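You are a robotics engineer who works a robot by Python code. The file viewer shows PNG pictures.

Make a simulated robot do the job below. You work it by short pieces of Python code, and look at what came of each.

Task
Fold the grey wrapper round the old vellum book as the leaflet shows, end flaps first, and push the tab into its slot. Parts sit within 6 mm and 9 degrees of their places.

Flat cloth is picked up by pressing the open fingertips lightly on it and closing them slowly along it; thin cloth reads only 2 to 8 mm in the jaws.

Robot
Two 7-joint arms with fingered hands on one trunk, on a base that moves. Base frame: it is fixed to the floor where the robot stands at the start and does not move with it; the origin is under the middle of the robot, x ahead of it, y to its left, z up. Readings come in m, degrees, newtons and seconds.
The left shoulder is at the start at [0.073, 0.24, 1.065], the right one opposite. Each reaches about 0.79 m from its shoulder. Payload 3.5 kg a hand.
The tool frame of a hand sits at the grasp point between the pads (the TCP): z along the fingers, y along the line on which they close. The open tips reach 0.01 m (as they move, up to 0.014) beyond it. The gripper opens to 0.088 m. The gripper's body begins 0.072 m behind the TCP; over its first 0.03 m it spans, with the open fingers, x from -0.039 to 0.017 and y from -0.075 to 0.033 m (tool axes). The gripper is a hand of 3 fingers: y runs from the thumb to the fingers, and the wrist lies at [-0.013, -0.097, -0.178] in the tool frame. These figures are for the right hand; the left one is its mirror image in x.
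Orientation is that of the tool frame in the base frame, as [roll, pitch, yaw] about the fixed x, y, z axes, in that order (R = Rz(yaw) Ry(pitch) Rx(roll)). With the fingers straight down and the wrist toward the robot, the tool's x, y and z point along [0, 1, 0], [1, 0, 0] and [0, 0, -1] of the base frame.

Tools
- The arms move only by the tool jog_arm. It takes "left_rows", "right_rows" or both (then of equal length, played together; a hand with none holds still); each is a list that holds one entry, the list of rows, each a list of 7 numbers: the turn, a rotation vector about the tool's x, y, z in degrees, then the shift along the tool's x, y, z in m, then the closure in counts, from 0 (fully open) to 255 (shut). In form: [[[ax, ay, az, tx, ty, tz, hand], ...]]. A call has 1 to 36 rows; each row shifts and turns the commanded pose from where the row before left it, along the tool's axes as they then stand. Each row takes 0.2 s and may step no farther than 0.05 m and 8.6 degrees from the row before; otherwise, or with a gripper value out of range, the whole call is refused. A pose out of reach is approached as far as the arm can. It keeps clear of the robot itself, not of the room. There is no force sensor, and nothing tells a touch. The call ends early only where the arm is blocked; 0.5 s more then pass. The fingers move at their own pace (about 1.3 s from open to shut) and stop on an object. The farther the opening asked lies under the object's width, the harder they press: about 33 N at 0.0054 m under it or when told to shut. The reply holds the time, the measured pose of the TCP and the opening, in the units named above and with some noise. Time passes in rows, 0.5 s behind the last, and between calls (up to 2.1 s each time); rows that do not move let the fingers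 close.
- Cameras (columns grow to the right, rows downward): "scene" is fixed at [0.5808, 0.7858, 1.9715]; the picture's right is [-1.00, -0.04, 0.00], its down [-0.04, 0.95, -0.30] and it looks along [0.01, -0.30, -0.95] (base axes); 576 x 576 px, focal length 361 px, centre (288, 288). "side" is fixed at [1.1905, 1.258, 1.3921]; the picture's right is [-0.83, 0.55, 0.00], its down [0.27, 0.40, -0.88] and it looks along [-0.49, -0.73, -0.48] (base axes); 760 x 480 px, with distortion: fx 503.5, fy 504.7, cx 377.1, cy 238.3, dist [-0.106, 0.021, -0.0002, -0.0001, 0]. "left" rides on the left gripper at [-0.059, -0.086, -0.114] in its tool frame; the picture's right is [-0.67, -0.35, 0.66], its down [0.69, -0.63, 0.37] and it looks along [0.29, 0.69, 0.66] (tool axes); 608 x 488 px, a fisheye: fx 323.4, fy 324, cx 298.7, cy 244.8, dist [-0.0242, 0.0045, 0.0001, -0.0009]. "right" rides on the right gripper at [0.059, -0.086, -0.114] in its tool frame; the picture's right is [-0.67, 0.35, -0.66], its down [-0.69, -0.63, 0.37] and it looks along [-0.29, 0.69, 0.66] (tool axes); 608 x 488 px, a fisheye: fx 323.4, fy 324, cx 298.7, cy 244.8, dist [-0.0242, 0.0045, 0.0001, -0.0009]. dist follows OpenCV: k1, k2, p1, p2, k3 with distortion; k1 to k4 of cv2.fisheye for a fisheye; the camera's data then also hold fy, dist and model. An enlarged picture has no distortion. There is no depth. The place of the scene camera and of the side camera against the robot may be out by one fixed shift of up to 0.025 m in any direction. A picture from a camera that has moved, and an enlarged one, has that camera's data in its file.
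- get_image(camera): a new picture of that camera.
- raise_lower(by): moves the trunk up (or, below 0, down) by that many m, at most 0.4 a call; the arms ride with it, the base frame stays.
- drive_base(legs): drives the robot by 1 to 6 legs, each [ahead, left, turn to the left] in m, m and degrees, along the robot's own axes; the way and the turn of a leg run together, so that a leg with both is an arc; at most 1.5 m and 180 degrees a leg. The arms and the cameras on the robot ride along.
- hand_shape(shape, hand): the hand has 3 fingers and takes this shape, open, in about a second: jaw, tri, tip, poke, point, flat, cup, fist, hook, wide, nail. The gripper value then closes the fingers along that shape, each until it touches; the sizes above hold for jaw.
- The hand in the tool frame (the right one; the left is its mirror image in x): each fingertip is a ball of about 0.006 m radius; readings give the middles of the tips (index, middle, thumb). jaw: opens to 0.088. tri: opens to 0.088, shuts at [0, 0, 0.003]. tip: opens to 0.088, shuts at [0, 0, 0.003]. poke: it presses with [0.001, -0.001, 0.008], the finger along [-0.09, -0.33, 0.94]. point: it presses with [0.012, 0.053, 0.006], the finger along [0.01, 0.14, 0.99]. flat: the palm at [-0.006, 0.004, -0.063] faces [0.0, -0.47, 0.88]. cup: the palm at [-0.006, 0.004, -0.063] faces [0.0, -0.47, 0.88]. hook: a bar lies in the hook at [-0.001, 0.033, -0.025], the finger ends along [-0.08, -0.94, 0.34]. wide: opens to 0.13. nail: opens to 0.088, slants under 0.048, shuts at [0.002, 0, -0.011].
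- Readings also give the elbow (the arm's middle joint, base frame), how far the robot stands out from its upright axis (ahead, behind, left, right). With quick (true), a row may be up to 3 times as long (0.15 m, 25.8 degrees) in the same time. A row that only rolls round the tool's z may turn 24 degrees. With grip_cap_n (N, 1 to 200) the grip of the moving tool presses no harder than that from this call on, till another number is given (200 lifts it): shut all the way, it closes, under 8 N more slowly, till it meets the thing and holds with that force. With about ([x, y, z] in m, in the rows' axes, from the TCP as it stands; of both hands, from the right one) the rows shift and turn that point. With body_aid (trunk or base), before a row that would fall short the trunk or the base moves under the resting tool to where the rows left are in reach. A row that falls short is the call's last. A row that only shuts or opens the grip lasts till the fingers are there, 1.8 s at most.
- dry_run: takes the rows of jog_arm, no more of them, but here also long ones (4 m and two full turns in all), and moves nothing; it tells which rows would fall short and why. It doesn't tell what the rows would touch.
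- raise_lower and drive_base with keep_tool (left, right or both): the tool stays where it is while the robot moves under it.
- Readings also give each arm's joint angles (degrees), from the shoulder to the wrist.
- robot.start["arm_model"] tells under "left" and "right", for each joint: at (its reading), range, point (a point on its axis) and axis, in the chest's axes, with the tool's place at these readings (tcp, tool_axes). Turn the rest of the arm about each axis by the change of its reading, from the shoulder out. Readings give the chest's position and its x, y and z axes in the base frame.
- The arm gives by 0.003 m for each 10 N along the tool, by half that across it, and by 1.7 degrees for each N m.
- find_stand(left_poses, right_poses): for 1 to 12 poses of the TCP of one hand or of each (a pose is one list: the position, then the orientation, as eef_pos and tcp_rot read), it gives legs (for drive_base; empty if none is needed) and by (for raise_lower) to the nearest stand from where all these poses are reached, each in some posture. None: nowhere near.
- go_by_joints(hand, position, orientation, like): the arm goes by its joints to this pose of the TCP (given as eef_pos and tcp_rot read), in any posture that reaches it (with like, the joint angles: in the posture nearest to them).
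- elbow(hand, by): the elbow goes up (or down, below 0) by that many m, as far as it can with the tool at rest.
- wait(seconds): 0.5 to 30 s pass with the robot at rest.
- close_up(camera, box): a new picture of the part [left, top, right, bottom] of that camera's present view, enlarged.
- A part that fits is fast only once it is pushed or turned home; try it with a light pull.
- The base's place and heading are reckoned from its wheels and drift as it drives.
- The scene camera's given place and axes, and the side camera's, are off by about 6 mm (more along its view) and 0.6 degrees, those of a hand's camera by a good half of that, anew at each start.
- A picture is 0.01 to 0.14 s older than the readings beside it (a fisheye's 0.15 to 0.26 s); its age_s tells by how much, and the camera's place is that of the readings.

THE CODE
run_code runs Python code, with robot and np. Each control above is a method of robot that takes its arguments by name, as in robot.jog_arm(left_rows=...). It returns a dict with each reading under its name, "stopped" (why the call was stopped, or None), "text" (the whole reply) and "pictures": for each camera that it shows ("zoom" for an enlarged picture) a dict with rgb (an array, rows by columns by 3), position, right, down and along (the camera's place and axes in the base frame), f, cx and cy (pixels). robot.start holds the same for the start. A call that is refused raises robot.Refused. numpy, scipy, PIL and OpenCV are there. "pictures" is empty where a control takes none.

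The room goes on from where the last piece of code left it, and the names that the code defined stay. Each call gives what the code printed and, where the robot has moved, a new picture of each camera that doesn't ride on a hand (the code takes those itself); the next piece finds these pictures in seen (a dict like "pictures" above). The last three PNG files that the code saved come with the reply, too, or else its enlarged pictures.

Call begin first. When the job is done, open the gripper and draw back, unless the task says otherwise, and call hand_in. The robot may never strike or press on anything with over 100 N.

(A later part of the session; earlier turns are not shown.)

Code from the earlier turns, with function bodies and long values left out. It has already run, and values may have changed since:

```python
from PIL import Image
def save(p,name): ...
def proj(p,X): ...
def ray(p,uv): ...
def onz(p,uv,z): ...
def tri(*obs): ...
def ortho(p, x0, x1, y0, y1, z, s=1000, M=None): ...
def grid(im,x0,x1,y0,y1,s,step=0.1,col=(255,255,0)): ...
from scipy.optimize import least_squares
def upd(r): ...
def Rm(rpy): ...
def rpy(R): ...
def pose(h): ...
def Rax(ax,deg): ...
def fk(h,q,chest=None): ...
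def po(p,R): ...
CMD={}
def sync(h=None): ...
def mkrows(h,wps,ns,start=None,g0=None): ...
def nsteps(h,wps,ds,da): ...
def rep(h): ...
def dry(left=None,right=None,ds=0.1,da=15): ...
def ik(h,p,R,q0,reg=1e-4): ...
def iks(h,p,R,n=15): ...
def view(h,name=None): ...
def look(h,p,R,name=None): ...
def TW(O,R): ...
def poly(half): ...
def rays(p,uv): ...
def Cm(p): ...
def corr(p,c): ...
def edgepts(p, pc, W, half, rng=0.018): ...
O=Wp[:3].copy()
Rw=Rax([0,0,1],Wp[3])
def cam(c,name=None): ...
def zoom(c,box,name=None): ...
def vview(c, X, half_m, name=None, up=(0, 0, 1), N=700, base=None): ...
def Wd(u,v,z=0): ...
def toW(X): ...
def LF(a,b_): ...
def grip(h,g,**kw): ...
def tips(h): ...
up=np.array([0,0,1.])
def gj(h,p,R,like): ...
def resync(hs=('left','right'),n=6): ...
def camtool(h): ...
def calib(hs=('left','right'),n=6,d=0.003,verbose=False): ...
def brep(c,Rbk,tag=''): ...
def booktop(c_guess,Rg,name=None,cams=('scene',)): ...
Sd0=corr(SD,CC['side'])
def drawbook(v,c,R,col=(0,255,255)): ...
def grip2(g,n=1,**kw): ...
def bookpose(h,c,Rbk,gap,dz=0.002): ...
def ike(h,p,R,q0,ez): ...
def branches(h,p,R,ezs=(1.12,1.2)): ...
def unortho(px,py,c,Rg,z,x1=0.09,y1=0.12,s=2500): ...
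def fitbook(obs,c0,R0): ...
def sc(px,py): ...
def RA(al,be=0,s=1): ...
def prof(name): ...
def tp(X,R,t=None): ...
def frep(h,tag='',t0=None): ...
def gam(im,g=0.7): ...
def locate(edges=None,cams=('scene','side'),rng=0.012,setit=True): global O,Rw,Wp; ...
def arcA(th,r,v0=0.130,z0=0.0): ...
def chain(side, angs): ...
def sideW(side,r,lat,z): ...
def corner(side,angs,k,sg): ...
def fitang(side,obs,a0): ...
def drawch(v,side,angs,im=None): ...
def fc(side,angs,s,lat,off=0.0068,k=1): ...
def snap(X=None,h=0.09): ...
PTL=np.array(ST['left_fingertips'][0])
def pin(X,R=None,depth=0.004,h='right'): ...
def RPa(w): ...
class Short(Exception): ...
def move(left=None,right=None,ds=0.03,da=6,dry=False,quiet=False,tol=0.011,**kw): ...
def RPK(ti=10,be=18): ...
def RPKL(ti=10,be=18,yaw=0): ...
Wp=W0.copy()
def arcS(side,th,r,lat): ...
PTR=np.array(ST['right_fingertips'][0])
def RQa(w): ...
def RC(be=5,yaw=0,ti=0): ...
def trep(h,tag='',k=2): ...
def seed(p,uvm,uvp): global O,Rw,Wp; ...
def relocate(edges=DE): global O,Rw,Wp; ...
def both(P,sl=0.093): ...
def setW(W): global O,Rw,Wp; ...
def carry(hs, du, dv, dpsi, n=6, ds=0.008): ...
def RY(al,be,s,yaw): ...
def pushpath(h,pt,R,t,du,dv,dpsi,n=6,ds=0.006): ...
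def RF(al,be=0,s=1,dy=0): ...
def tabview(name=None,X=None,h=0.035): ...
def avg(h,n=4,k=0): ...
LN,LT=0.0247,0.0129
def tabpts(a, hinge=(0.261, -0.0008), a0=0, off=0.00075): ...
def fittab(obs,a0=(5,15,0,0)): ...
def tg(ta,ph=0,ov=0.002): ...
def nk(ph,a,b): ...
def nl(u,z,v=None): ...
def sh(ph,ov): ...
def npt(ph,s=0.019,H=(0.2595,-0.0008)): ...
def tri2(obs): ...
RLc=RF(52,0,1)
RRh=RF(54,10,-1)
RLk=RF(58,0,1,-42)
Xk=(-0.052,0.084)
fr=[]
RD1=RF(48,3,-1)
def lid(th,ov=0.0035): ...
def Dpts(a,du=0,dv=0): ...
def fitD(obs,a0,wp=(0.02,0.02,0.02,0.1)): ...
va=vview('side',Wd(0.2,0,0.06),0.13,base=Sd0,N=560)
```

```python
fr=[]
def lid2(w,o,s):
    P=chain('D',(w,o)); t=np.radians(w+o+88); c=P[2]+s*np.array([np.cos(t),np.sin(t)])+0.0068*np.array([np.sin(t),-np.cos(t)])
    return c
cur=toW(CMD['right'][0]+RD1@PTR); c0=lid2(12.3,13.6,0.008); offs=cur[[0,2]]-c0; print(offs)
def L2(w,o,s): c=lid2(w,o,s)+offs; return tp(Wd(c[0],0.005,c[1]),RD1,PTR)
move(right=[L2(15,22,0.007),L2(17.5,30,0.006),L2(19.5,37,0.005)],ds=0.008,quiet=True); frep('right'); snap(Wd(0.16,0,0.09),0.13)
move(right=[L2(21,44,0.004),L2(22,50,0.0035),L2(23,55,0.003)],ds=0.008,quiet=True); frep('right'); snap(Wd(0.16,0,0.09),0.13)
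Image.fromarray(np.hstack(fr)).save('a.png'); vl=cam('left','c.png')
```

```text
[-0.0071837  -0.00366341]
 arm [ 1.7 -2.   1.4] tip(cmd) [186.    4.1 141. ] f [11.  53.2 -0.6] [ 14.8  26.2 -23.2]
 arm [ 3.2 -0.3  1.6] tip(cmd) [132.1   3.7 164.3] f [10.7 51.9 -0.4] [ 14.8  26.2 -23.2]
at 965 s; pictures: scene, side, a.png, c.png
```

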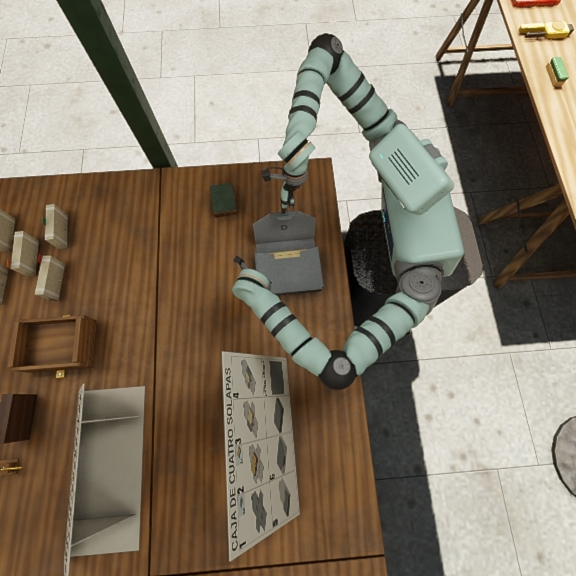

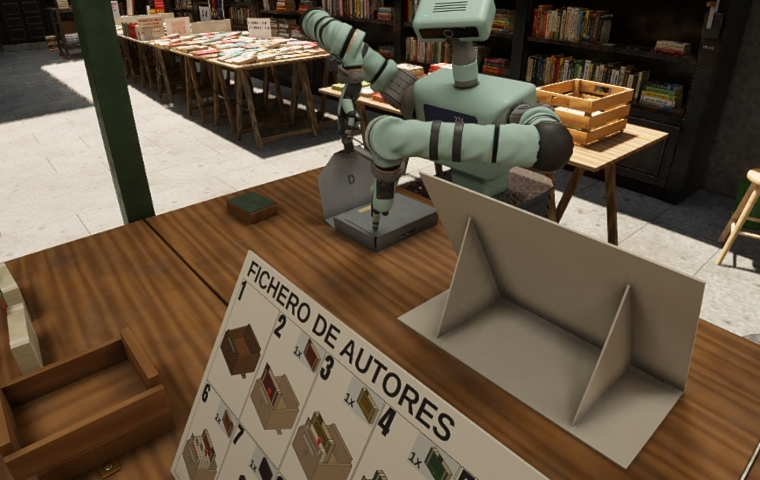

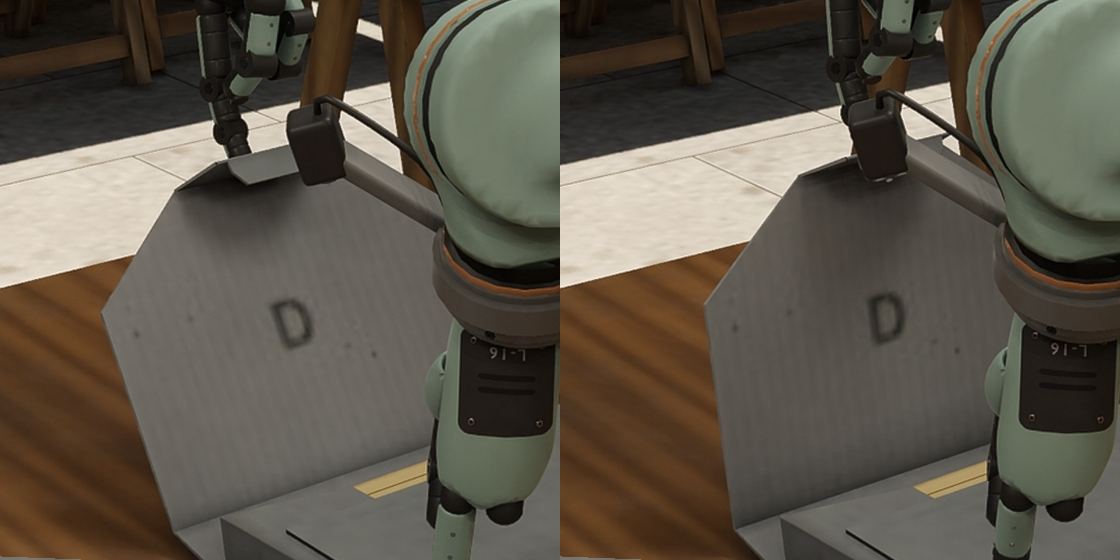

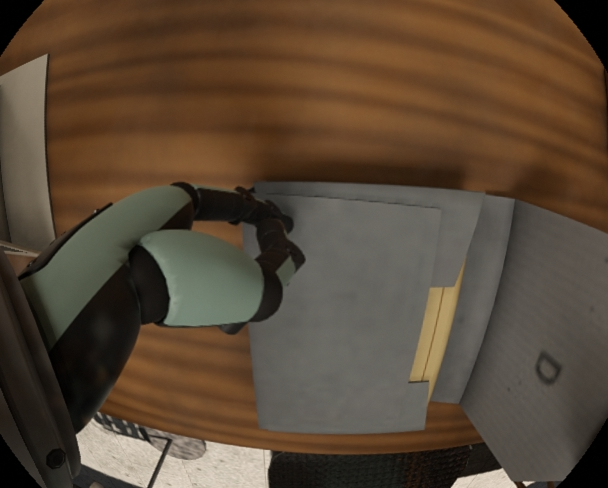

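```python
move(right=[L2(20,44,0.004),L2(16,36,0.005),L2(12,30,0.005)],ds=0.012,quiet=True)
c=lid2(10,27,0.0)+offs+[0.018,0.012]; move(right=tp(Wd(c[0],0.005,c[1]),RD1,PTR),ds=0.008)
va=vview('side',Wd(0.18,0,0.07),0.13,'a.png',base=Sd0,N=700); vc=cam('right','c.png')
```

```text
right pos [0.6006 0.1768 1.0069] err mm [-1.6 -1.6 -1. ] rot err [-0.   0.   0.1] open 0.0804 q [134.7, 82.8, -102.2, 125.7, -83.7, 82.8, -53.0] elb [0.4666, -0.1529, 1.2305]
at 969 s; pictures: scene, side, a.png, c.png
```

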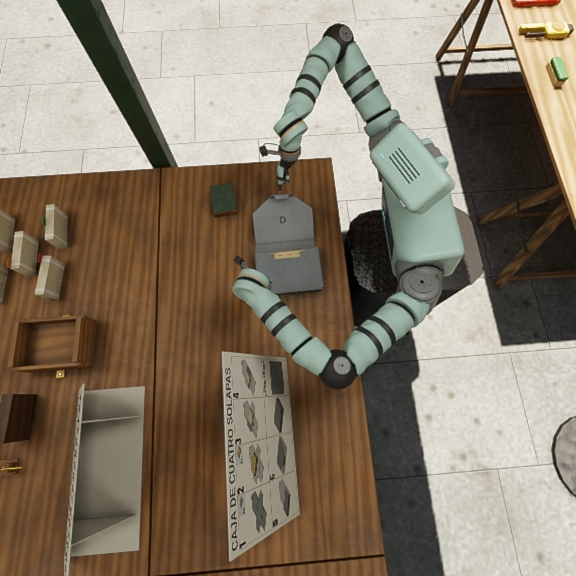

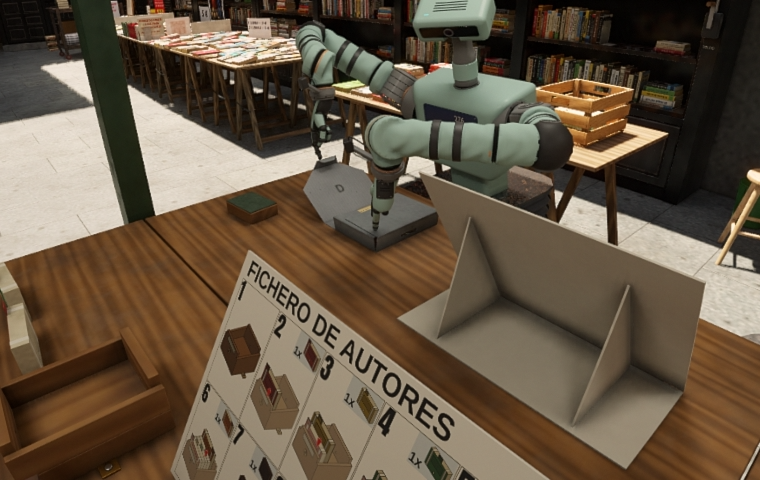

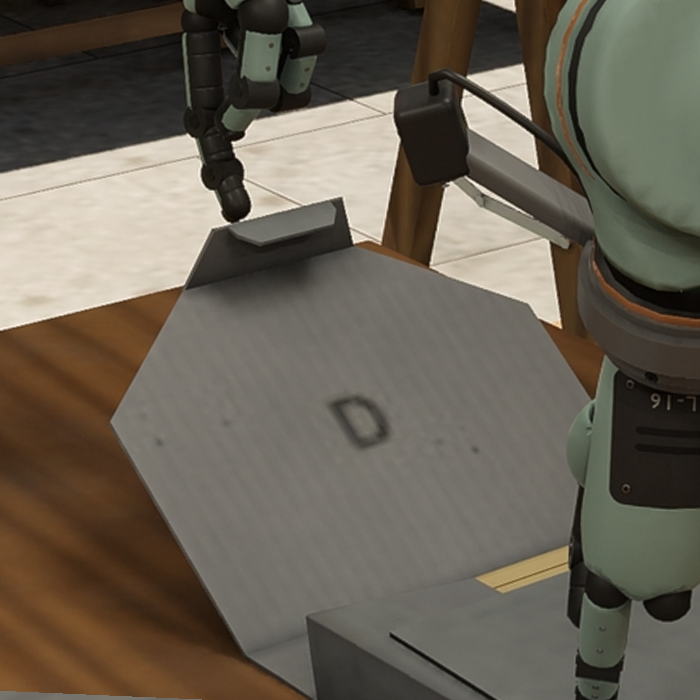

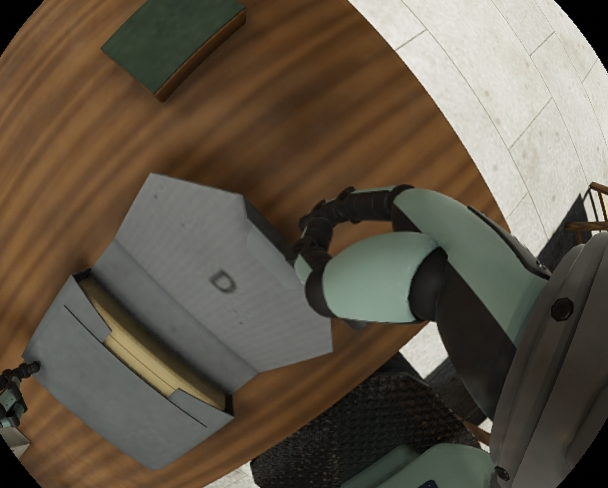

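```python
x=fitD([(va,(246,655),'W+'),(va,(111,421),'S+'),(va,(528,305),'S-'),(va,(185,290),'H+'),(va,(353,246),'H-'),(va,(213,230),'K+'),(va,(342,198),'K-'),(va,(259,246),'T+'),(va,(331,225),'T-'),(vc,(151,174),'S+'),(vc,(332,351),'S-'),(vc,(257,373),'W-'),(vc,(116,239),'W+')],np.array([5,28,66,102]))
```

```text
D [ -0.8  37.6  68.3 101.4] du,dv [ 0.  -0.2] res 1.7 {'W': [113.0, -1.3], 'H': [231.5, 87.4], 'K': [225.1, 111.2], 'T': [213.5, 105.4]}
at 969 s; pictures: none, as the robot has not moved
```

```python
fr=[]; OFF=-Rw[:,0]*0.003-up*0.001
def DF(a,s,al,lat=0.005,k=1,be=3): return tp(fc('D',a,s,lat,k=k)+OFF,RF(al,be,-1),PTR)
move(right=[tp(Wd(0.262,0.005,0.085),RF(58,1,-1),PTR),tp(Wd(0.245,0.005,0.072),RF(60,1,-1),PTR)],ds=0.012,quiet=True)
move(right=[DF(a,0.136,al) for a,al in[((0,37),60),((4,46),60),((11,55),59),((19,63),58)]],ds=0.01,quiet=True); frep('right'); snap(Wd(0.1,0,0.09),0.15)
move(right=[DF(a,0.136,al) for a,al in[((28,69),56),((37,74),54),((46,78),52),((54,81),50)]],ds=0.012,quiet=True); frep('right'); snap(Wd(0.05,0,0.09),0.15)
Image.fromarray(np.hstack(fr)).save('a.png'); vl=cam('left','c.png')
```

```text
arm [ 1.4 -2.5  0.5] tip(cmd) [133.2   4.2 145.7] f [11.1 52.   0.1] [ 14.8  26.2 -23.2]
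 arm [-0.6 -2.9 -0.2] tip(cmd) [  2.7   4.4 131.7] f [11.3 53.  -0.2] [ 14.8  26.2 -23.2]
at 978 s; pictures: scene, side, a.png, c.png
```

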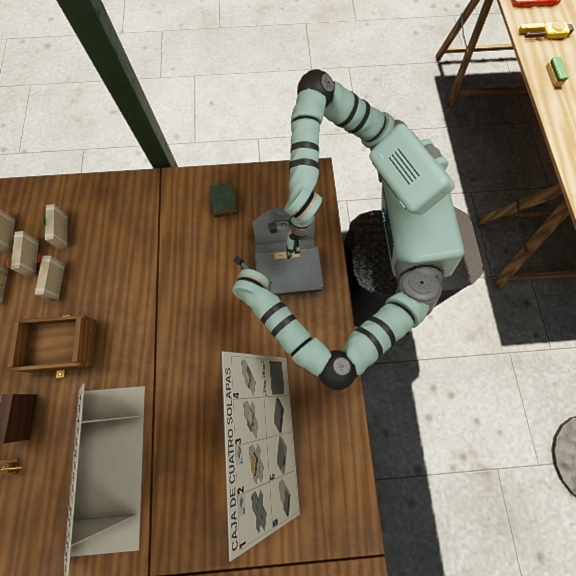

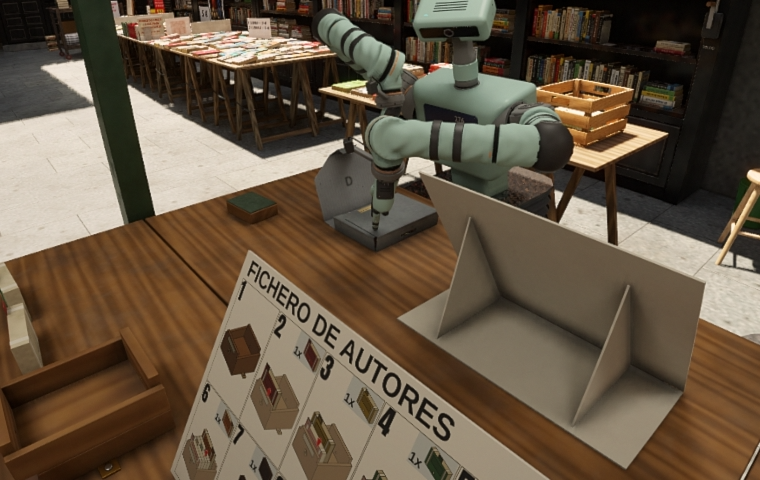

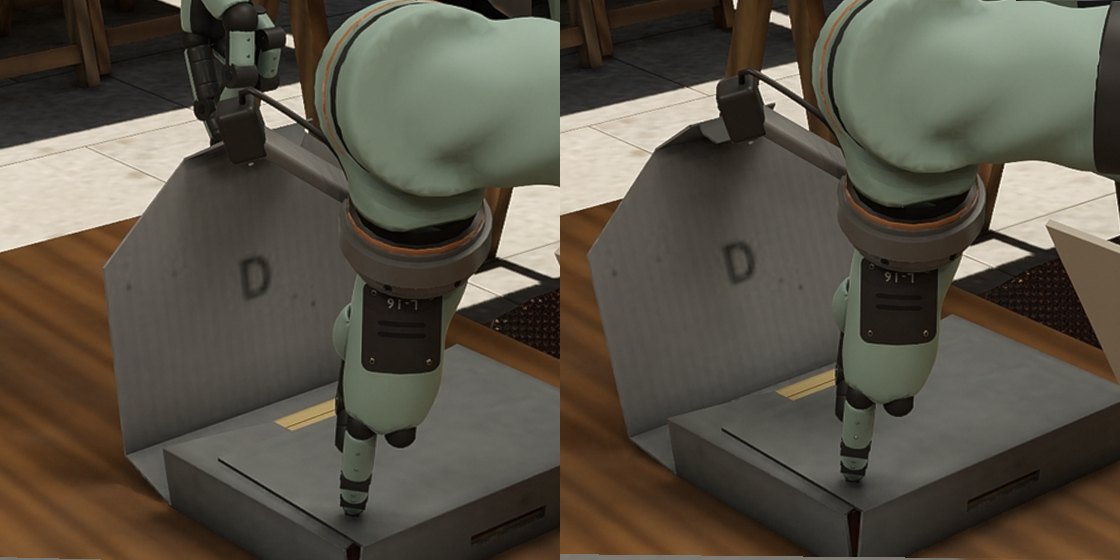

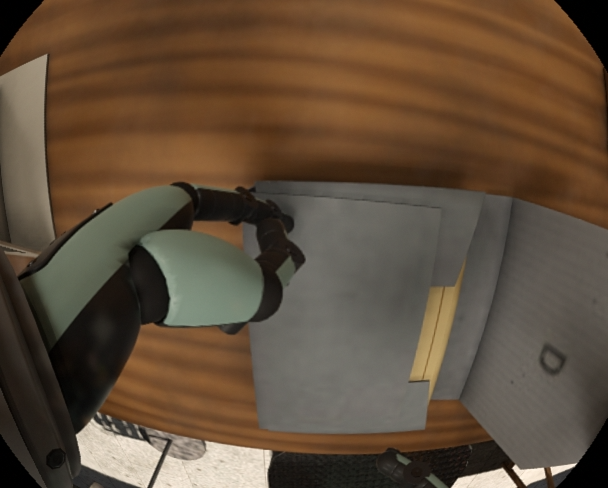

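```python
move(right=[tp(Wd(0.02,0.005,0.205),RF(48,3,-1),PTR),tp(Wd(0.20,0.005,0.205),RF(48,3,-1),PTR),tp(Wd(0.205,0.005,0.12),RF(55,3,-1),PTR)],ds=0.025)
va=vview('side',Wd(0.13,0.02,0.08),0.13,'a.png',base=Sd0,N=700); vc=cam('right','c.png')
```

```text
right pos [0.5949 0.2132 1.0236] err mm [-1.6 -1.6 -0.8] rot err [0.3 0.1 0. ] open 0.0 q [134.8, 80.5, -100.7, 125.0, -76.7, 75.0, -49.4] elb [0.4732, -0.1431, 1.2373]
at 982 s; pictures: scene, side, a.png, c.png
```

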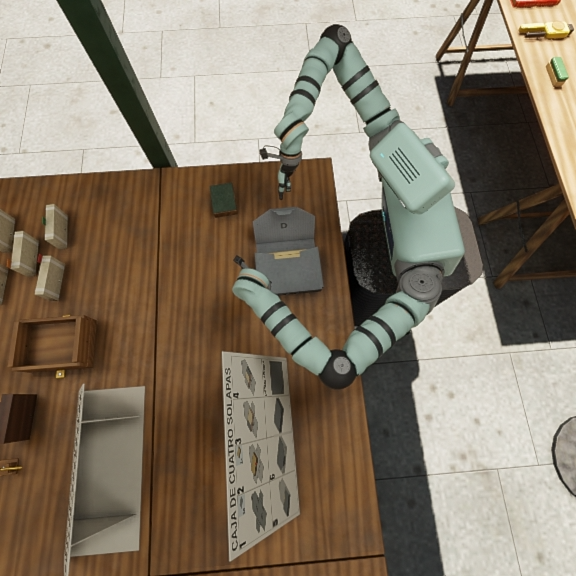

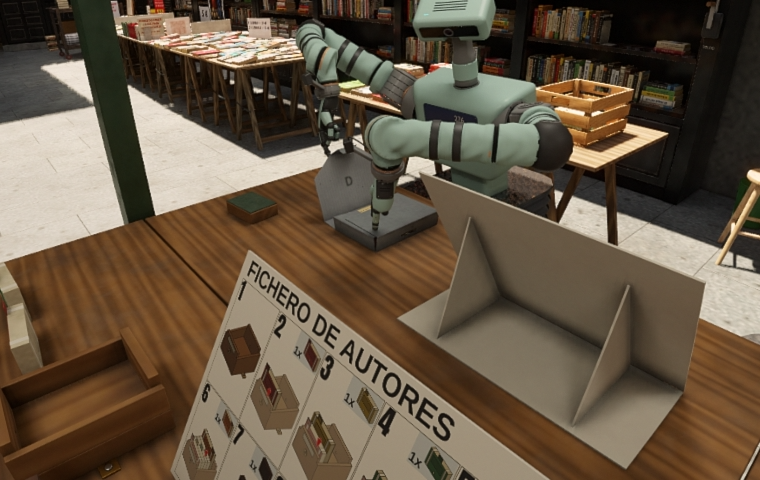

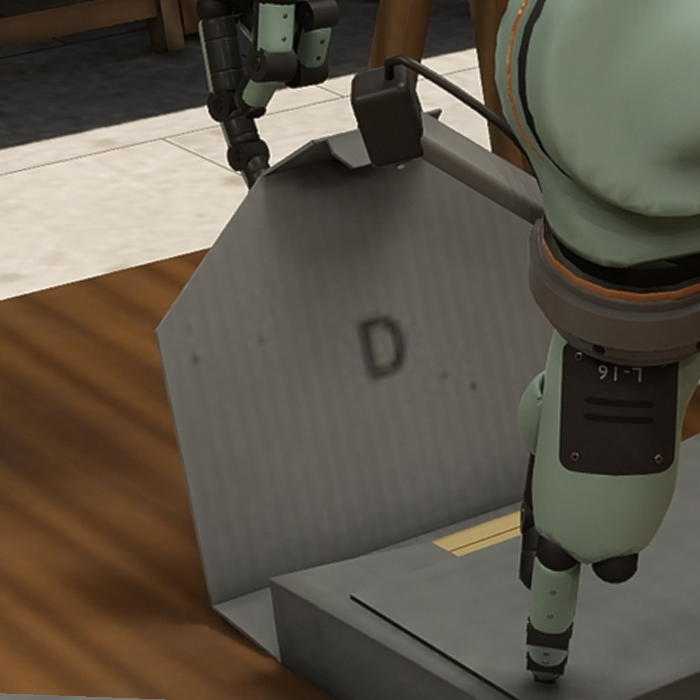

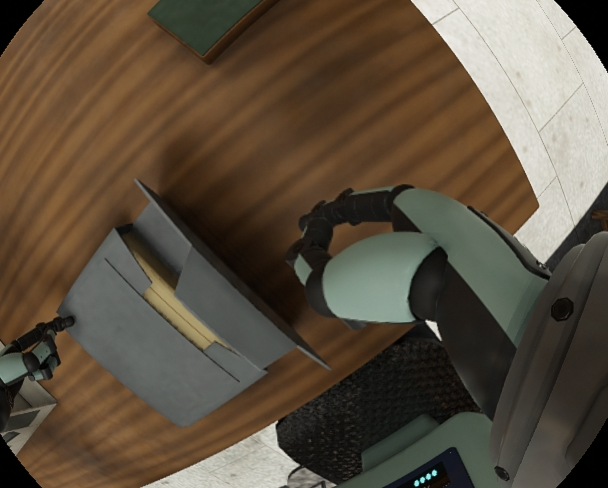

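```python
x=fitD([(va,(213,606),'W+'),(va,(156,331),'S+'),(va,(257,178),'H+'),(va,(313,141),'K+'),(va,(441,110),'K-'),(va,(355,168),'T+'),(vc,(136,180),'S+'),(vc,(331,369),'S-'),(vc,(192,247),'H+'),(vc,(297,346),'H-'),(vc,(175,292),'K+'),(vc,(264,369),'K-')],np.array([15,55,66,102]))
fr=[]
def DW(w,al,s=0.030,lat=0.02): return tp(fc('D',(w,0),s,lat,k=0)+OFF,RF(al,3,-1),PTR)
move(right=[tp(Wd(0.175,0.02,0.04),RF(60,3,-1),PTR),tp(Wd(0.15,0.02,0.007),RF(62,3,-1),PTR)],ds=0.02,quiet=True); avg('right',2)
move(right=[tp(Wd(0.125,0.02,0.006),RF(62,3,-1),PTR),tp(Wd(0.108,0.02,0.0065),RF(62,3,-1),PTR)],ds=0.004,quiet=True); frep('right'); snap(Wd(0.1,0.02,0.07),0.13)
move(right=[DW(w,62) for w in(30,38,46)],ds=0.003,quiet=True); frep('right'); snap(Wd(0.1,0.02,0.07),0.13)
Image.fromarray(np.hstack(fr)).save('a.png'); vc=cam('right','c.png')
```

```text
D [ 6.7 64.5 67.7 92.3] du,dv [-0.9 -0.6] res 1.3 {'W': [111.9, 3.8], 'H': [159.7, 143.9], 'K': [141.1, 160.2], 'T': [133.0, 150.1]}
right arm [ 2.9 -2.1 -0.2] sd [0. 0. 0.] f [11.3 53.  -0.2] sd [0. 0. 0.] tipW [153.5  17.3   6.8] rot [-0.    0.    0.19]
 arm [ 2.9 -0.8  2.5] tip(cmd) [110.7  19.    5.3] f [10.8 55.1 -1.5] [ 14.1  25.9 -22. ]
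 arm [ 2.2 -0.2  2.7] tip(cmd) [96.1 19.5 14. ] f [11.3 53.9  0.5] [ 14.3  25.8 -23.4]
at 989 s; pictures: scene, side, a.png, c.png
```

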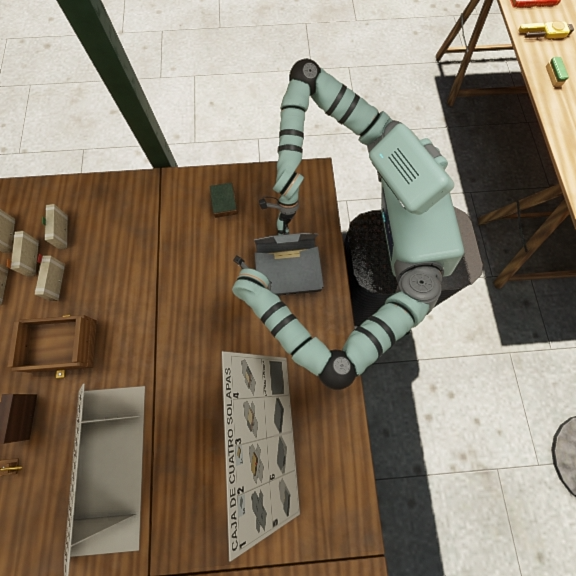

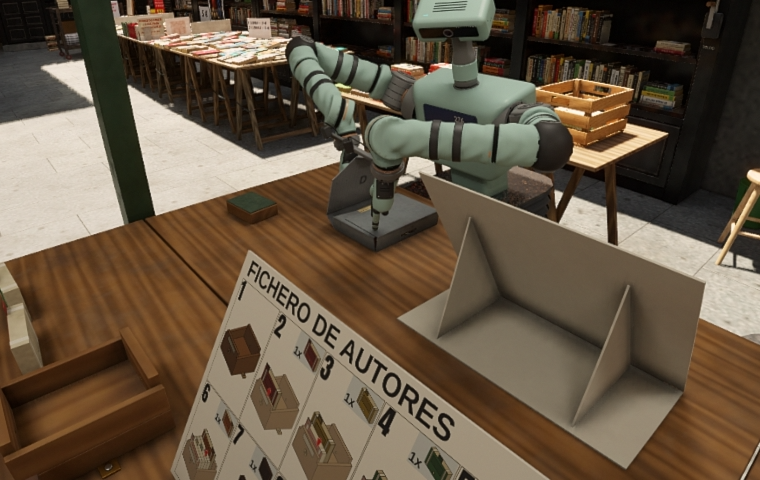

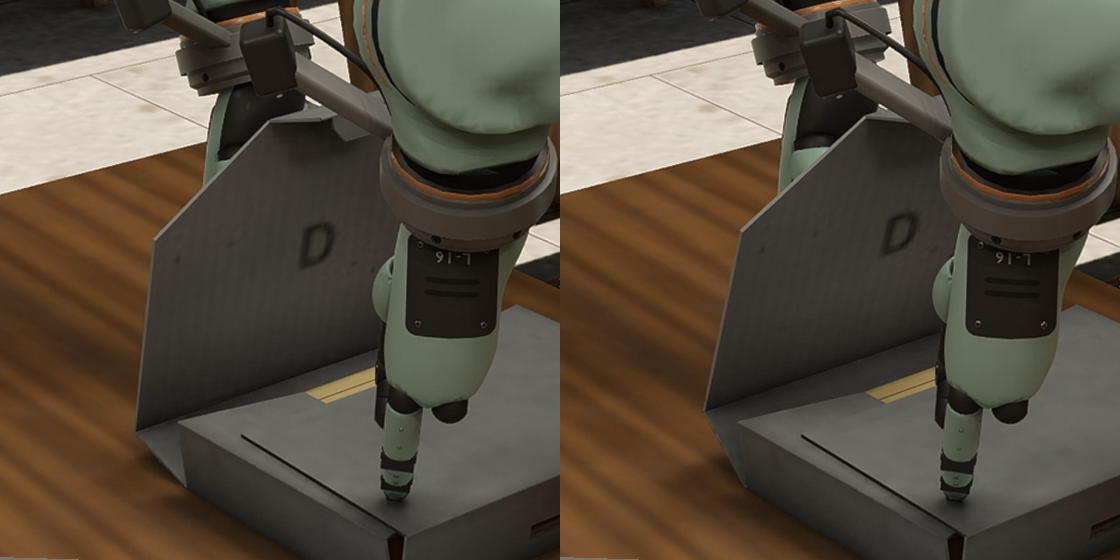

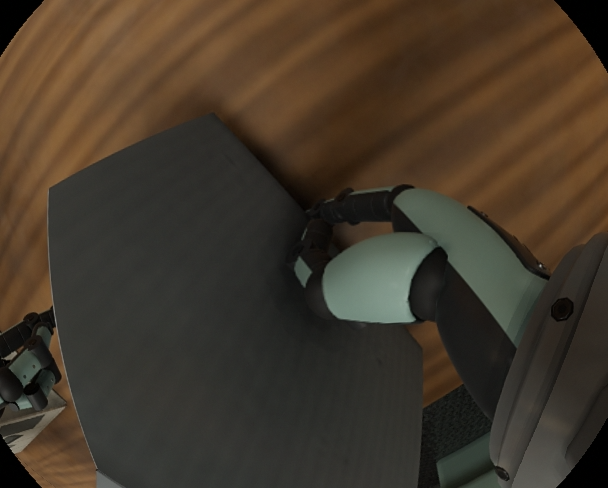

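```python
fr=[]
move(right=[DW(w,al) for w,al in((54,60),(62,58),(70,56))],ds=0.003,quiet=True); frep('right'); snap(Wd(-0.01,0.02,0.07),0.13)
move(right=[DW(w,al) for w,al in((77,54),(84,52))],ds=0.003,quiet=True); frep('right'); frep('left'); snap(Wd(-0.01,0.02,0.07),0.13)
Image.fromarray(np.hstack(fr)).save('a.png'); vl=cam('left','c.png')
```

```text
arm [2.3 0.1 1.7] tip(cmd) [85.7 19.  25.8] f [11.  50.8  0.1] [ 14.3  25.8 -23.4]
 arm [1.5 0.1 2.8] tip(cmd) [80.2 18.6 28.1] f [10.5 52.3 -0.5] [ 14.3  25.8 -23.4]
 arm [ 0.9 -0.1  2.9] tip(cmd) [-52.5  86.5  40.6] f [-12.5  52.4  -4.5] [-14.3  26.5 -22.7]
at 992 s; pictures: scene, side, a.png, c.png
```

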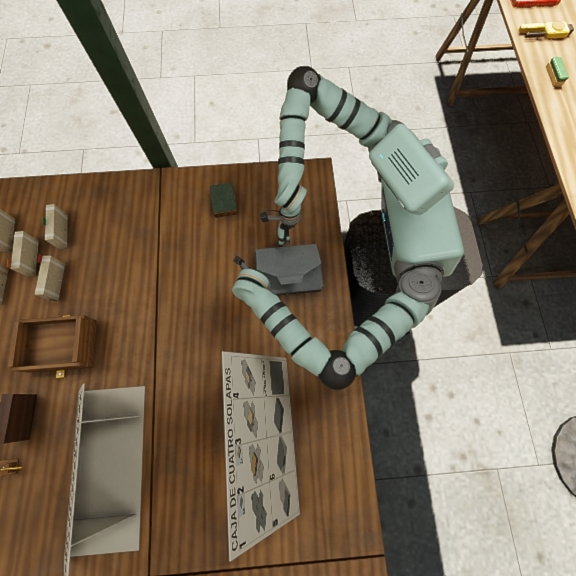

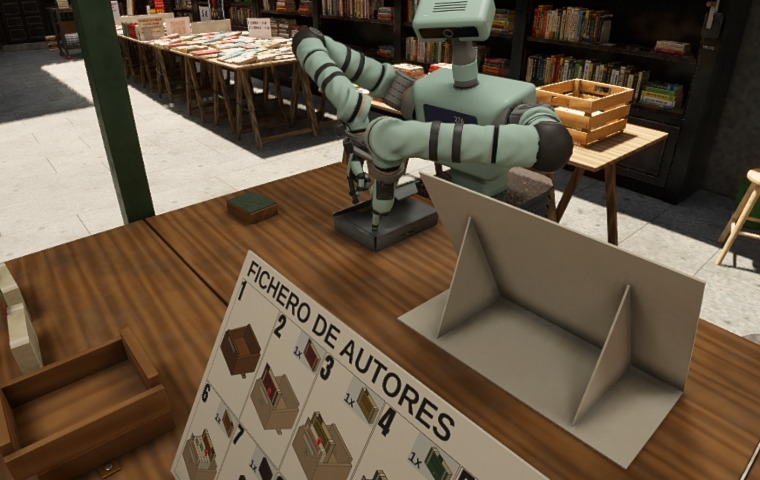

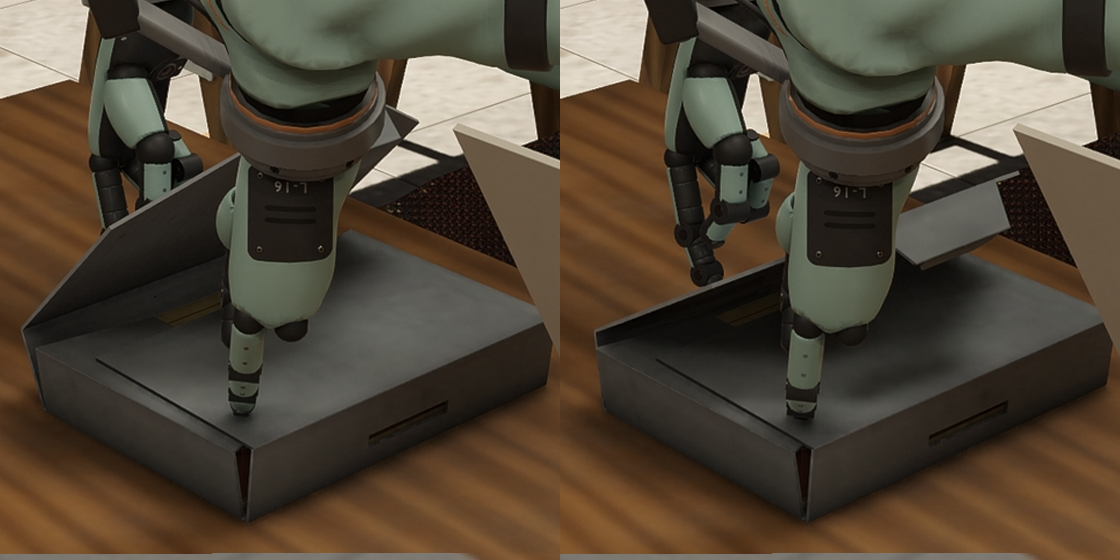

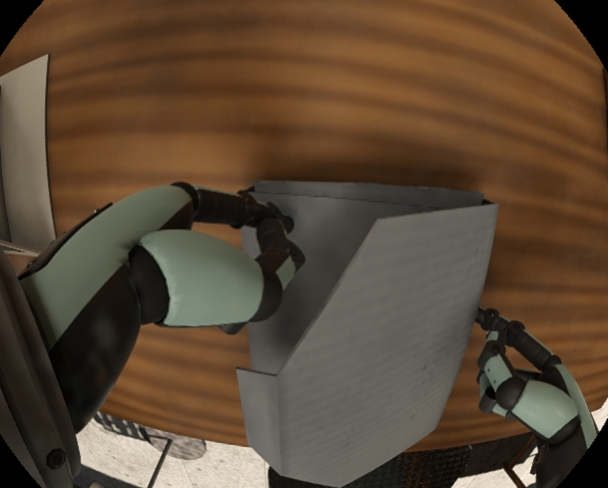

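```python
move(right=[DW(w,al) for w,al in((90,51),(96,50),(101,50))],ds=0.002,quiet=True); avg('right',2); avg('left',2)
va=vview('side',Wd(-0.01,0.02,0.05),0.12,'a.png',base=Sd0,N=800); vl=vview('left',Wd(0.0,0.02,0.05),0.14,'b.png',up=Rw[:,1],N=800)
```

```text
right arm [2.6 0.9 1.9] sd [0.  0.3 0.3] f [11.8 52.8  0.4] sd [0.8 0.1 0.2] tipW [73.5 20.8 30.8] rot [-0.1  -0.3  -0.13]
left arm [-1.9  0.4  5.5] sd [0. 0. 0.] f [-11.3  52.1  -0.1] sd [0. 0. 0.] tipW [-52.3  83.4  44. ] rot [ 0.81  0.75 -0.21]
at 996 s; pictures: scene, side, a.png, b.png
```

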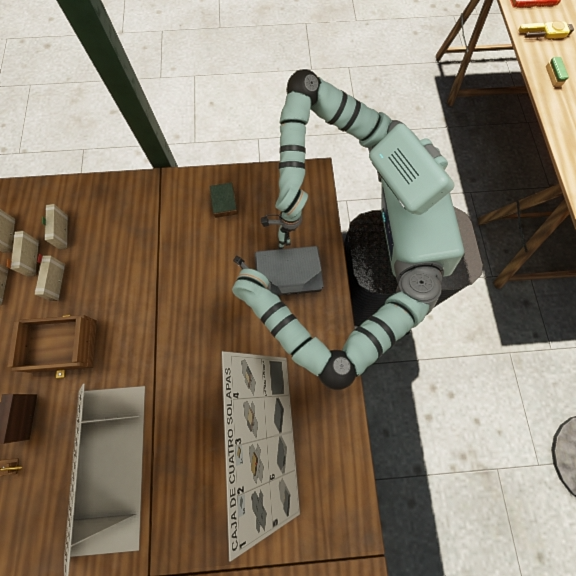

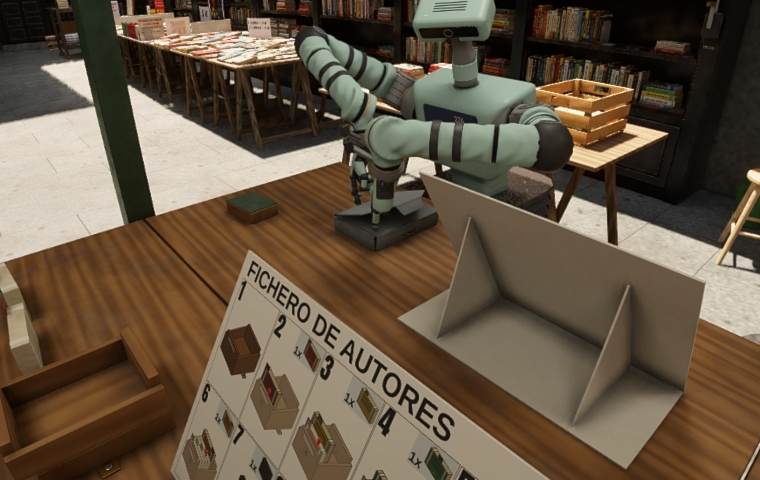

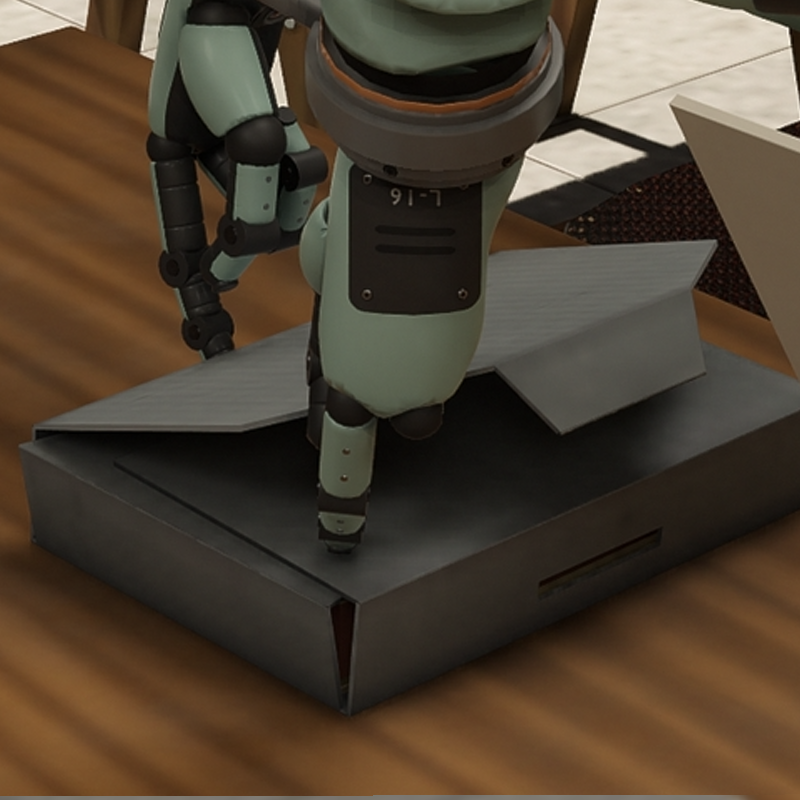

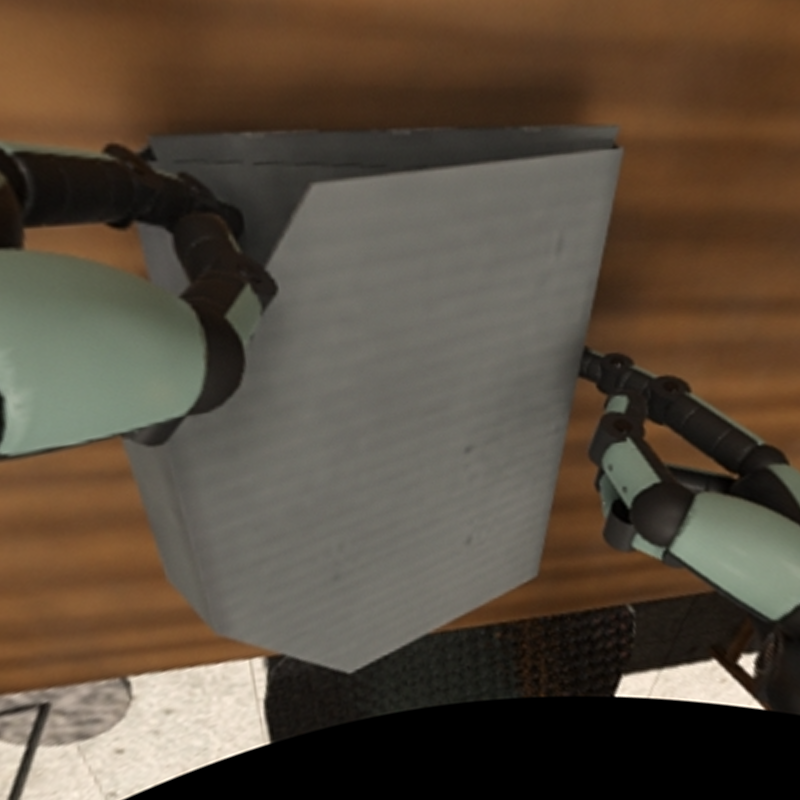

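```python
for n,uv in (('base C far',(349,714)),('base D far',(34,542))): print(n,(toW(onz(va,uv,O[2]-0.0012))*1000).round(1))
def onv(p,uv,v):
    o,d=ray(p,uv); o=toW(o); d=d@Rw; return o+d*(v-o[1])/d[1]
def onu(p,uv,u):
    o,d=ray(p,uv); o=toW(o); d=d@Rw; return o+d*(u-o[0])/d[0]
for n,uv,v in (('C top far',(358,602),0.0985),('C base far',(351,713),0.0985),('D crease far',(33,427),0.0985),('D base far',(34,542),0.0985),('S+',(243,429),0.0985),('H+',(497,367),0.0405),('H-',(693,288),-0.0405),('K+',(560,434),0.0305),('K-',(706,374),-0.0305),('slot top far',(539,584),0.026),('slot bot far',(539,600),0.026),('slot top near',(664,528),-0.026),('slot bot near',(664,545),-0.026)):
    print(n,(onv(va,uv,v)*1000).round(1))
x=fitD([(va,(33,427),'W+'),(va,(243,429),'S+'),(va,(717,240),'S-'),(va,(497,367),'H+'),(va,(693,288),'H-'),(va,(560,434),'K+'),(va,(706,374),'K-'),(vl,(622,149),'W+'),(vl,(537,575),'W-'),(vl,(313,184),'S+'),(vl,(353,671),'S-'),(vl,(218,633),'H-'),(vl,(167,577),'K-')],np.array([94,68,67,101]))
```

```text
base C far [-72.4  97.9  -1.2]
base D far [71.1 98.1 -1.2]
C top far [-77.1  98.5  36.8]
C base far [-73.9  98.5  -0. ]
D crease far [68.4 98.5 39.2]
D base far [70.5 98.5 -0.8]
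S+ [-29.4  98.5  73.2]
H+ [-72.1  40.5  88.6]
H- [-71.8 -40.5  88.4]
K+ [-87.6  30.5  69.8]
K- [-87.2 -30.5  68.9]
slot top far [-75.9  26.   15.5]
slot bot far [-76.   26.   10.2]
slot top near [-76.7 -26.   15.8]
slot bot near [-76.9 -26.   10.1]
D [ 92.6  68.7  65.4 101. ] du,dv [ 0.1 -1.6] res 1.5 {'W': [71.3, 39.2], 'H': [-68.9, 86.6], 'K': [-85.9, 68.6], 'T': [-75.0, 61.7]}
at 996 s; pictures: none, as the robot has not moved
```

```python
fr=[]
def sv(X=None,h=0.10,N=700): return vview('side',Wd(-0.03,0.02,0.045) if X is None else X,h,base=Sd0,N=N)
move(left=[tp(Wd(Xk[0]+0.002,Xk[1],0.040),RLk,PTL),tp(Wd(Xk[0]+0.008,Xk[1]+0.001,0.040),RLk,PTL)],ds=0.002,quiet=True); frep('left')
pr=toW(CMD['right'][0]+CMD['right'][1]@PTR); print(pr)
move(right=[tp(Wd(pr[0],0.012,pr[2]),RF(40,8,-1),PTR),tp(Wd(pr[0],0.008,pr[2]-0.002),RF(28,12,-1),PTR)],ds=0.006,da=3); frep('right')
va=sv(h=0.12,N=800); save(va,'a.png'); vl=vview('left',Wd(0.0,0.02,0.05),0.12,'b.png',up=Rw[:,1],N=700)
```

```text
arm [-0.6  0.4  5.3] tip(cmd) [-44.   83.5  38.7] f [-11.2  52.9   1.1] [-14.3  26.5 -22.7]
[0.07095079 0.02       0.02894632]
right pos [0.5734 0.3616 0.9126] err mm [-0.8 -2.1  2. ] rot err [-0.2 -0.   0. ] open 0.0807 q [142.9, 28.2, -109.5, 110.9, -89.5, 73.3, -13.1] elb [0.5219, 0.1166, 1.2728]
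 arm [ 1.9 -1.1  2. ] tip(cmd) [68.8  7.3 27.5] f [11.3 50.6  0.7] [ 14.3  25.8 -23.4]
at 1000 s; pictures: scene, side, a.png, b.png
```

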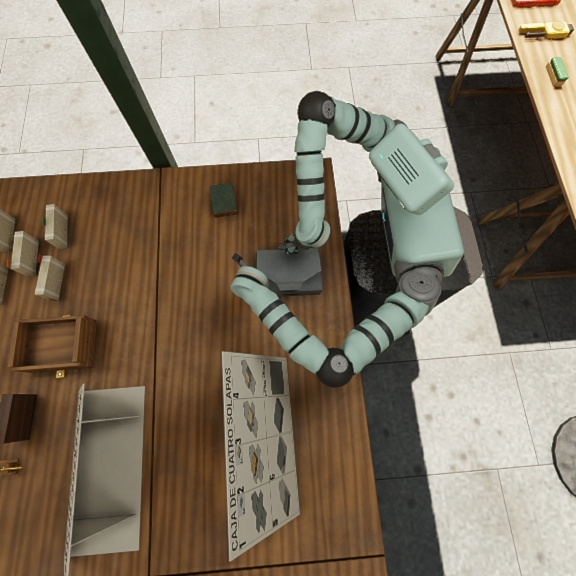

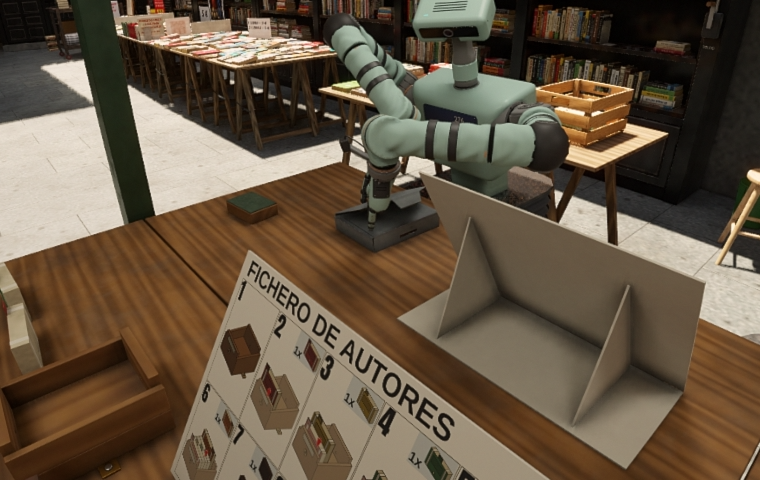

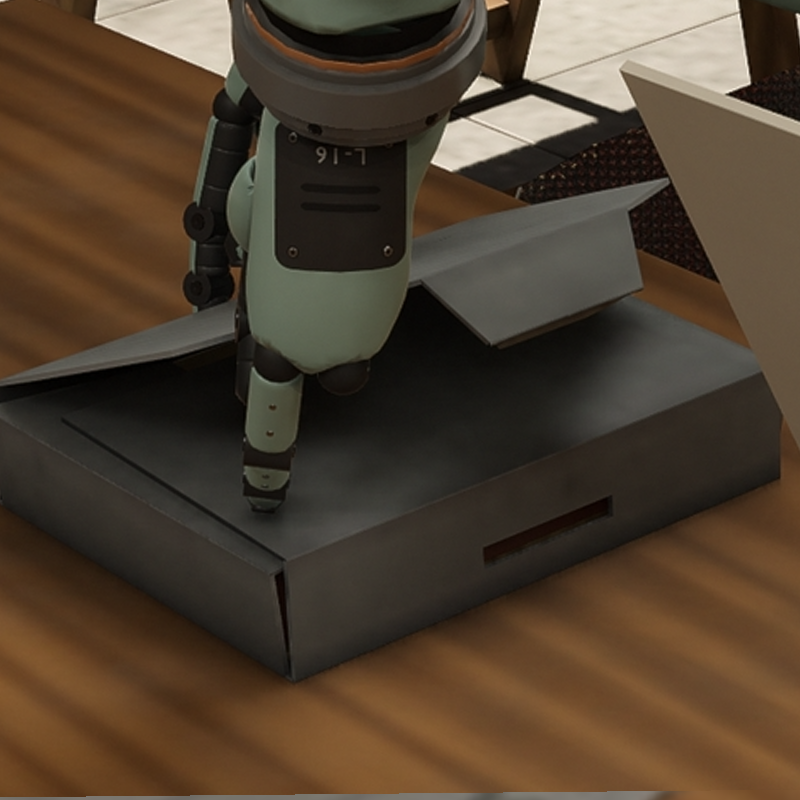

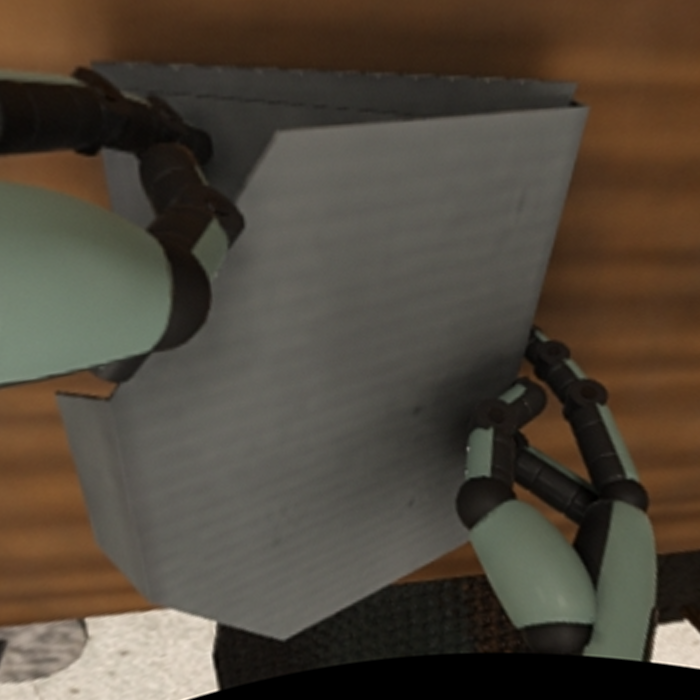

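```python
for n,uv,v in (('C top far',(286,561),0.0985),('C base far',(295,680),0.0985),('C base near',(781,478),-0.0985),('S+',(170,358),0.0985),('S-',(668,178),-0.0985),('H+',(420,280),0.0405),('H-',(628,211),-0.0405),('K+',(489,345),0.0305),('K-',(643,289),-0.0305),('slot top far',(483,548),0.026),('slot bot far',(484,566),0.026),('slot top near',(612,495),-0.026),('slot bot near',(612,514),-0.026)):
    print(n,(onv(va,uv,v)*1000).round(1))
x=fitD([(va,(170,358),'S+'),(va,(668,178),'S-'),(va,(420,280),'H+'),(va,(628,211),'H-'),(va,(489,345),'K+'),(va,(643,289),'K-'),(vl,(587,105),'W+'),(vl,(279,131),'S+'),(vl,(283,640),'S-'),(vl,(162,604),'H-'),(vl,(96,548),'K-'),(vl,(55,393),'K+'),(vl,(112,398),'H+')],np.array([94,68,67,101]))
```

```text
C top far [-65.4  98.5  33.4]
C base far [-68.5  98.5  -4.1]
C base near [-80.6 -98.5  -4.6]
S+ [-17.1  98.5  80.3]
S- [-28.4 -98.5  82.3]
H+ [-59.7  40.5 100.5]
H- [-64.9 -40.5  99.5]
K+ [-77.7  30.5  82.9]
K- [-81.  -30.5  82.4]
slot top far [-71.7  26.   13.1]
slot bot far [-72.2  26.    7.2]
slot top near [-75.  -26.   13.2]
slot bot near [-75.2 -26.    6.8]
D [ 93.2  62.4  66.2 101. ] du,dv [-1.7  2.8] res 6.3 {'W': [69.1, 39.1], 'H': [-65.6, 100.4], 'K': [-84.1, 84.0], 'T': [-73.8, 76.2]}
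at 1000 s; pictures: none, as the robot has not moved
```

```python
def allpts(aD,wC=90,wA=80,wB=82):
    P=Dpts(aD)
    for s,c in((1,'+'),(-1,'-')):
        P['CB'+c]=Wd(-0.0738,s*0.0985,-0.0012); t=np.radians(wC); P['CT'+c]=Wd(-0.0738-0.0385*np.cos(t),s*0.0985,-0.0008+0.0385*np.sin(t))
        P['DB'+c]=Wd(0.0738,s*0.0985,-0.0012)
        for nm,w,sg in(('A',wA,1),('B',wB,-1)):
            t=np.radians(w); P[nm+'T'+c]=Wd(s*0.070,sg*(0.0993+0.036*np.cos(t)),-0.0008+0.036*np.sin(t)); P[nm+'B'+c]=Wd(s*0.070,sg*0.0993,-0.0012)
        for nm,h in(('ST',0.0185),('SB',0.012)):
            t=np.radians(wC); P[nm+c]=Wd(-0.0738-h*np.cos(t),s*0.026,-0.0008+h*np.sin(t))
    return P
def fitall(obs,aD,wC=90,wA=80,wB=82,setit=True,wp=(0.03,0.03,0.03,0.1,0.03,0.03,0.03)):
    W0=Wp.copy(); a0=np.r_[aD,wC,wA,wB].astype(float)
    def f(x):
        setW([x[7],x[8],W0[2],x[9]]); P=allpts(x[:4],*x[4:7])
        return np.r_[np.concatenate([np.cross(P[n]-ray(p,uv)[0],ray(p,uv)[1]) for p,uv,n in obs])*1000,(x[:7]-a0)*np.array(wp)]
    s=least_squares(f,np.r_[a0,W0[0],W0[1],W0[3]],x_scale=[1]*7+[.001,.001,.3],loss='soft_l1'); r=f(s.x); P=allpts(s.x[:4],*s.x[4:7])
    e=np.linalg.norm(r[:-7].reshape(-1,3),axis=1)
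    m=lambda n:toW((P[n+'+']+P[n+'-'])/2)[[0,2]]*1000
    print('W',Wp.round(4),'D',s.x[:4].round(1),'C,A,B walls',s.x[4:7].round(1),'res',{n:round(q,1) for (p,uv,n),q in zip(obs,e.tolist()) if q>1.2},'med',np.median(e).round(2))
    print({n:m(n).round(1).tolist() for n in ('W','H','K','T','CT')},'clear',round(np.linalg.norm(m('T')-m('W'))-np.linalg.norm(m('CT')-m('W')),1))
    if not setit: setW(W0)
    return s.x
x=fitall([(va,(170,358),'S+'),(va,(668,178),'S-'),(va,(420,280),'H+'),(va,(628,211),'H-'),(va,(489,345),'K+'),(va,(643,289),'K-'),(va,(286,561),'CT+'),(va,(295,680),'CB+'),(va,(781,478),'CB-'),(va,(483,548),'ST+'),(va,(612,495),'ST-'),(va,(273,574),'AT-'),
 (vl,(587,105),'W+'),(vl,(279,131),'S+'),(vl,(283,640),'S-'),(vl,(162,604),'H-'),(vl,(96,548),'K-'),(vl,(55,393),'K+'),(vl,(112,398),'H+'),(vl,(576,84),'AT+'),(vl,(91,63),'AT-')],[93,64,66,101])
avg('left',2);avg('right',2); print(toW(tips('left')[2]).round(4),toW(tips('right')[2]).round(4))
vr=cam('right','c.png')
```

```text
W [  0.5796   0.3946   0.8617 -84.8048] D [ 89.6  65.4  65.6 101. ] C,A,B walls [92.  83.9 82. ] res {'S-': 1.2, 'H+': 1.8, 'CB+': 1.3, 'AT-': 1.8, 'H-': 2.3, 'K+': 1.8} med 0.79
{'W': [73.3, 39.2], 'H': [-60.9, 101.7], 'K': [-79.6, 85.6], 'T': [-69.5, 77.6], 'CT': [-72.5, 37.7]} clear 2.1
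left arm [0.5 3.5 5.3] sd [0.  0.1 0.2] f [-11.2  53.7  -0.4] sd [0.2 0.1 0.6] tipW [-44.3  84.6  44.1] rot [ 1.02  0.47 -0.31]
right arm [ 2.2 -0.8  1.6] sd [0.1 0.1 0.1] f [11.4 52.4  0.4] sd [0.4 0.4 0.2] tipW [77.6 10.  28.6] rot [-0.09 -0.1  -0.03]
[-0.0451  0.0901  0.0788] [0.0655 0.0051 0.0618]
at 1003 s; pictures: scene, side, c.png
```

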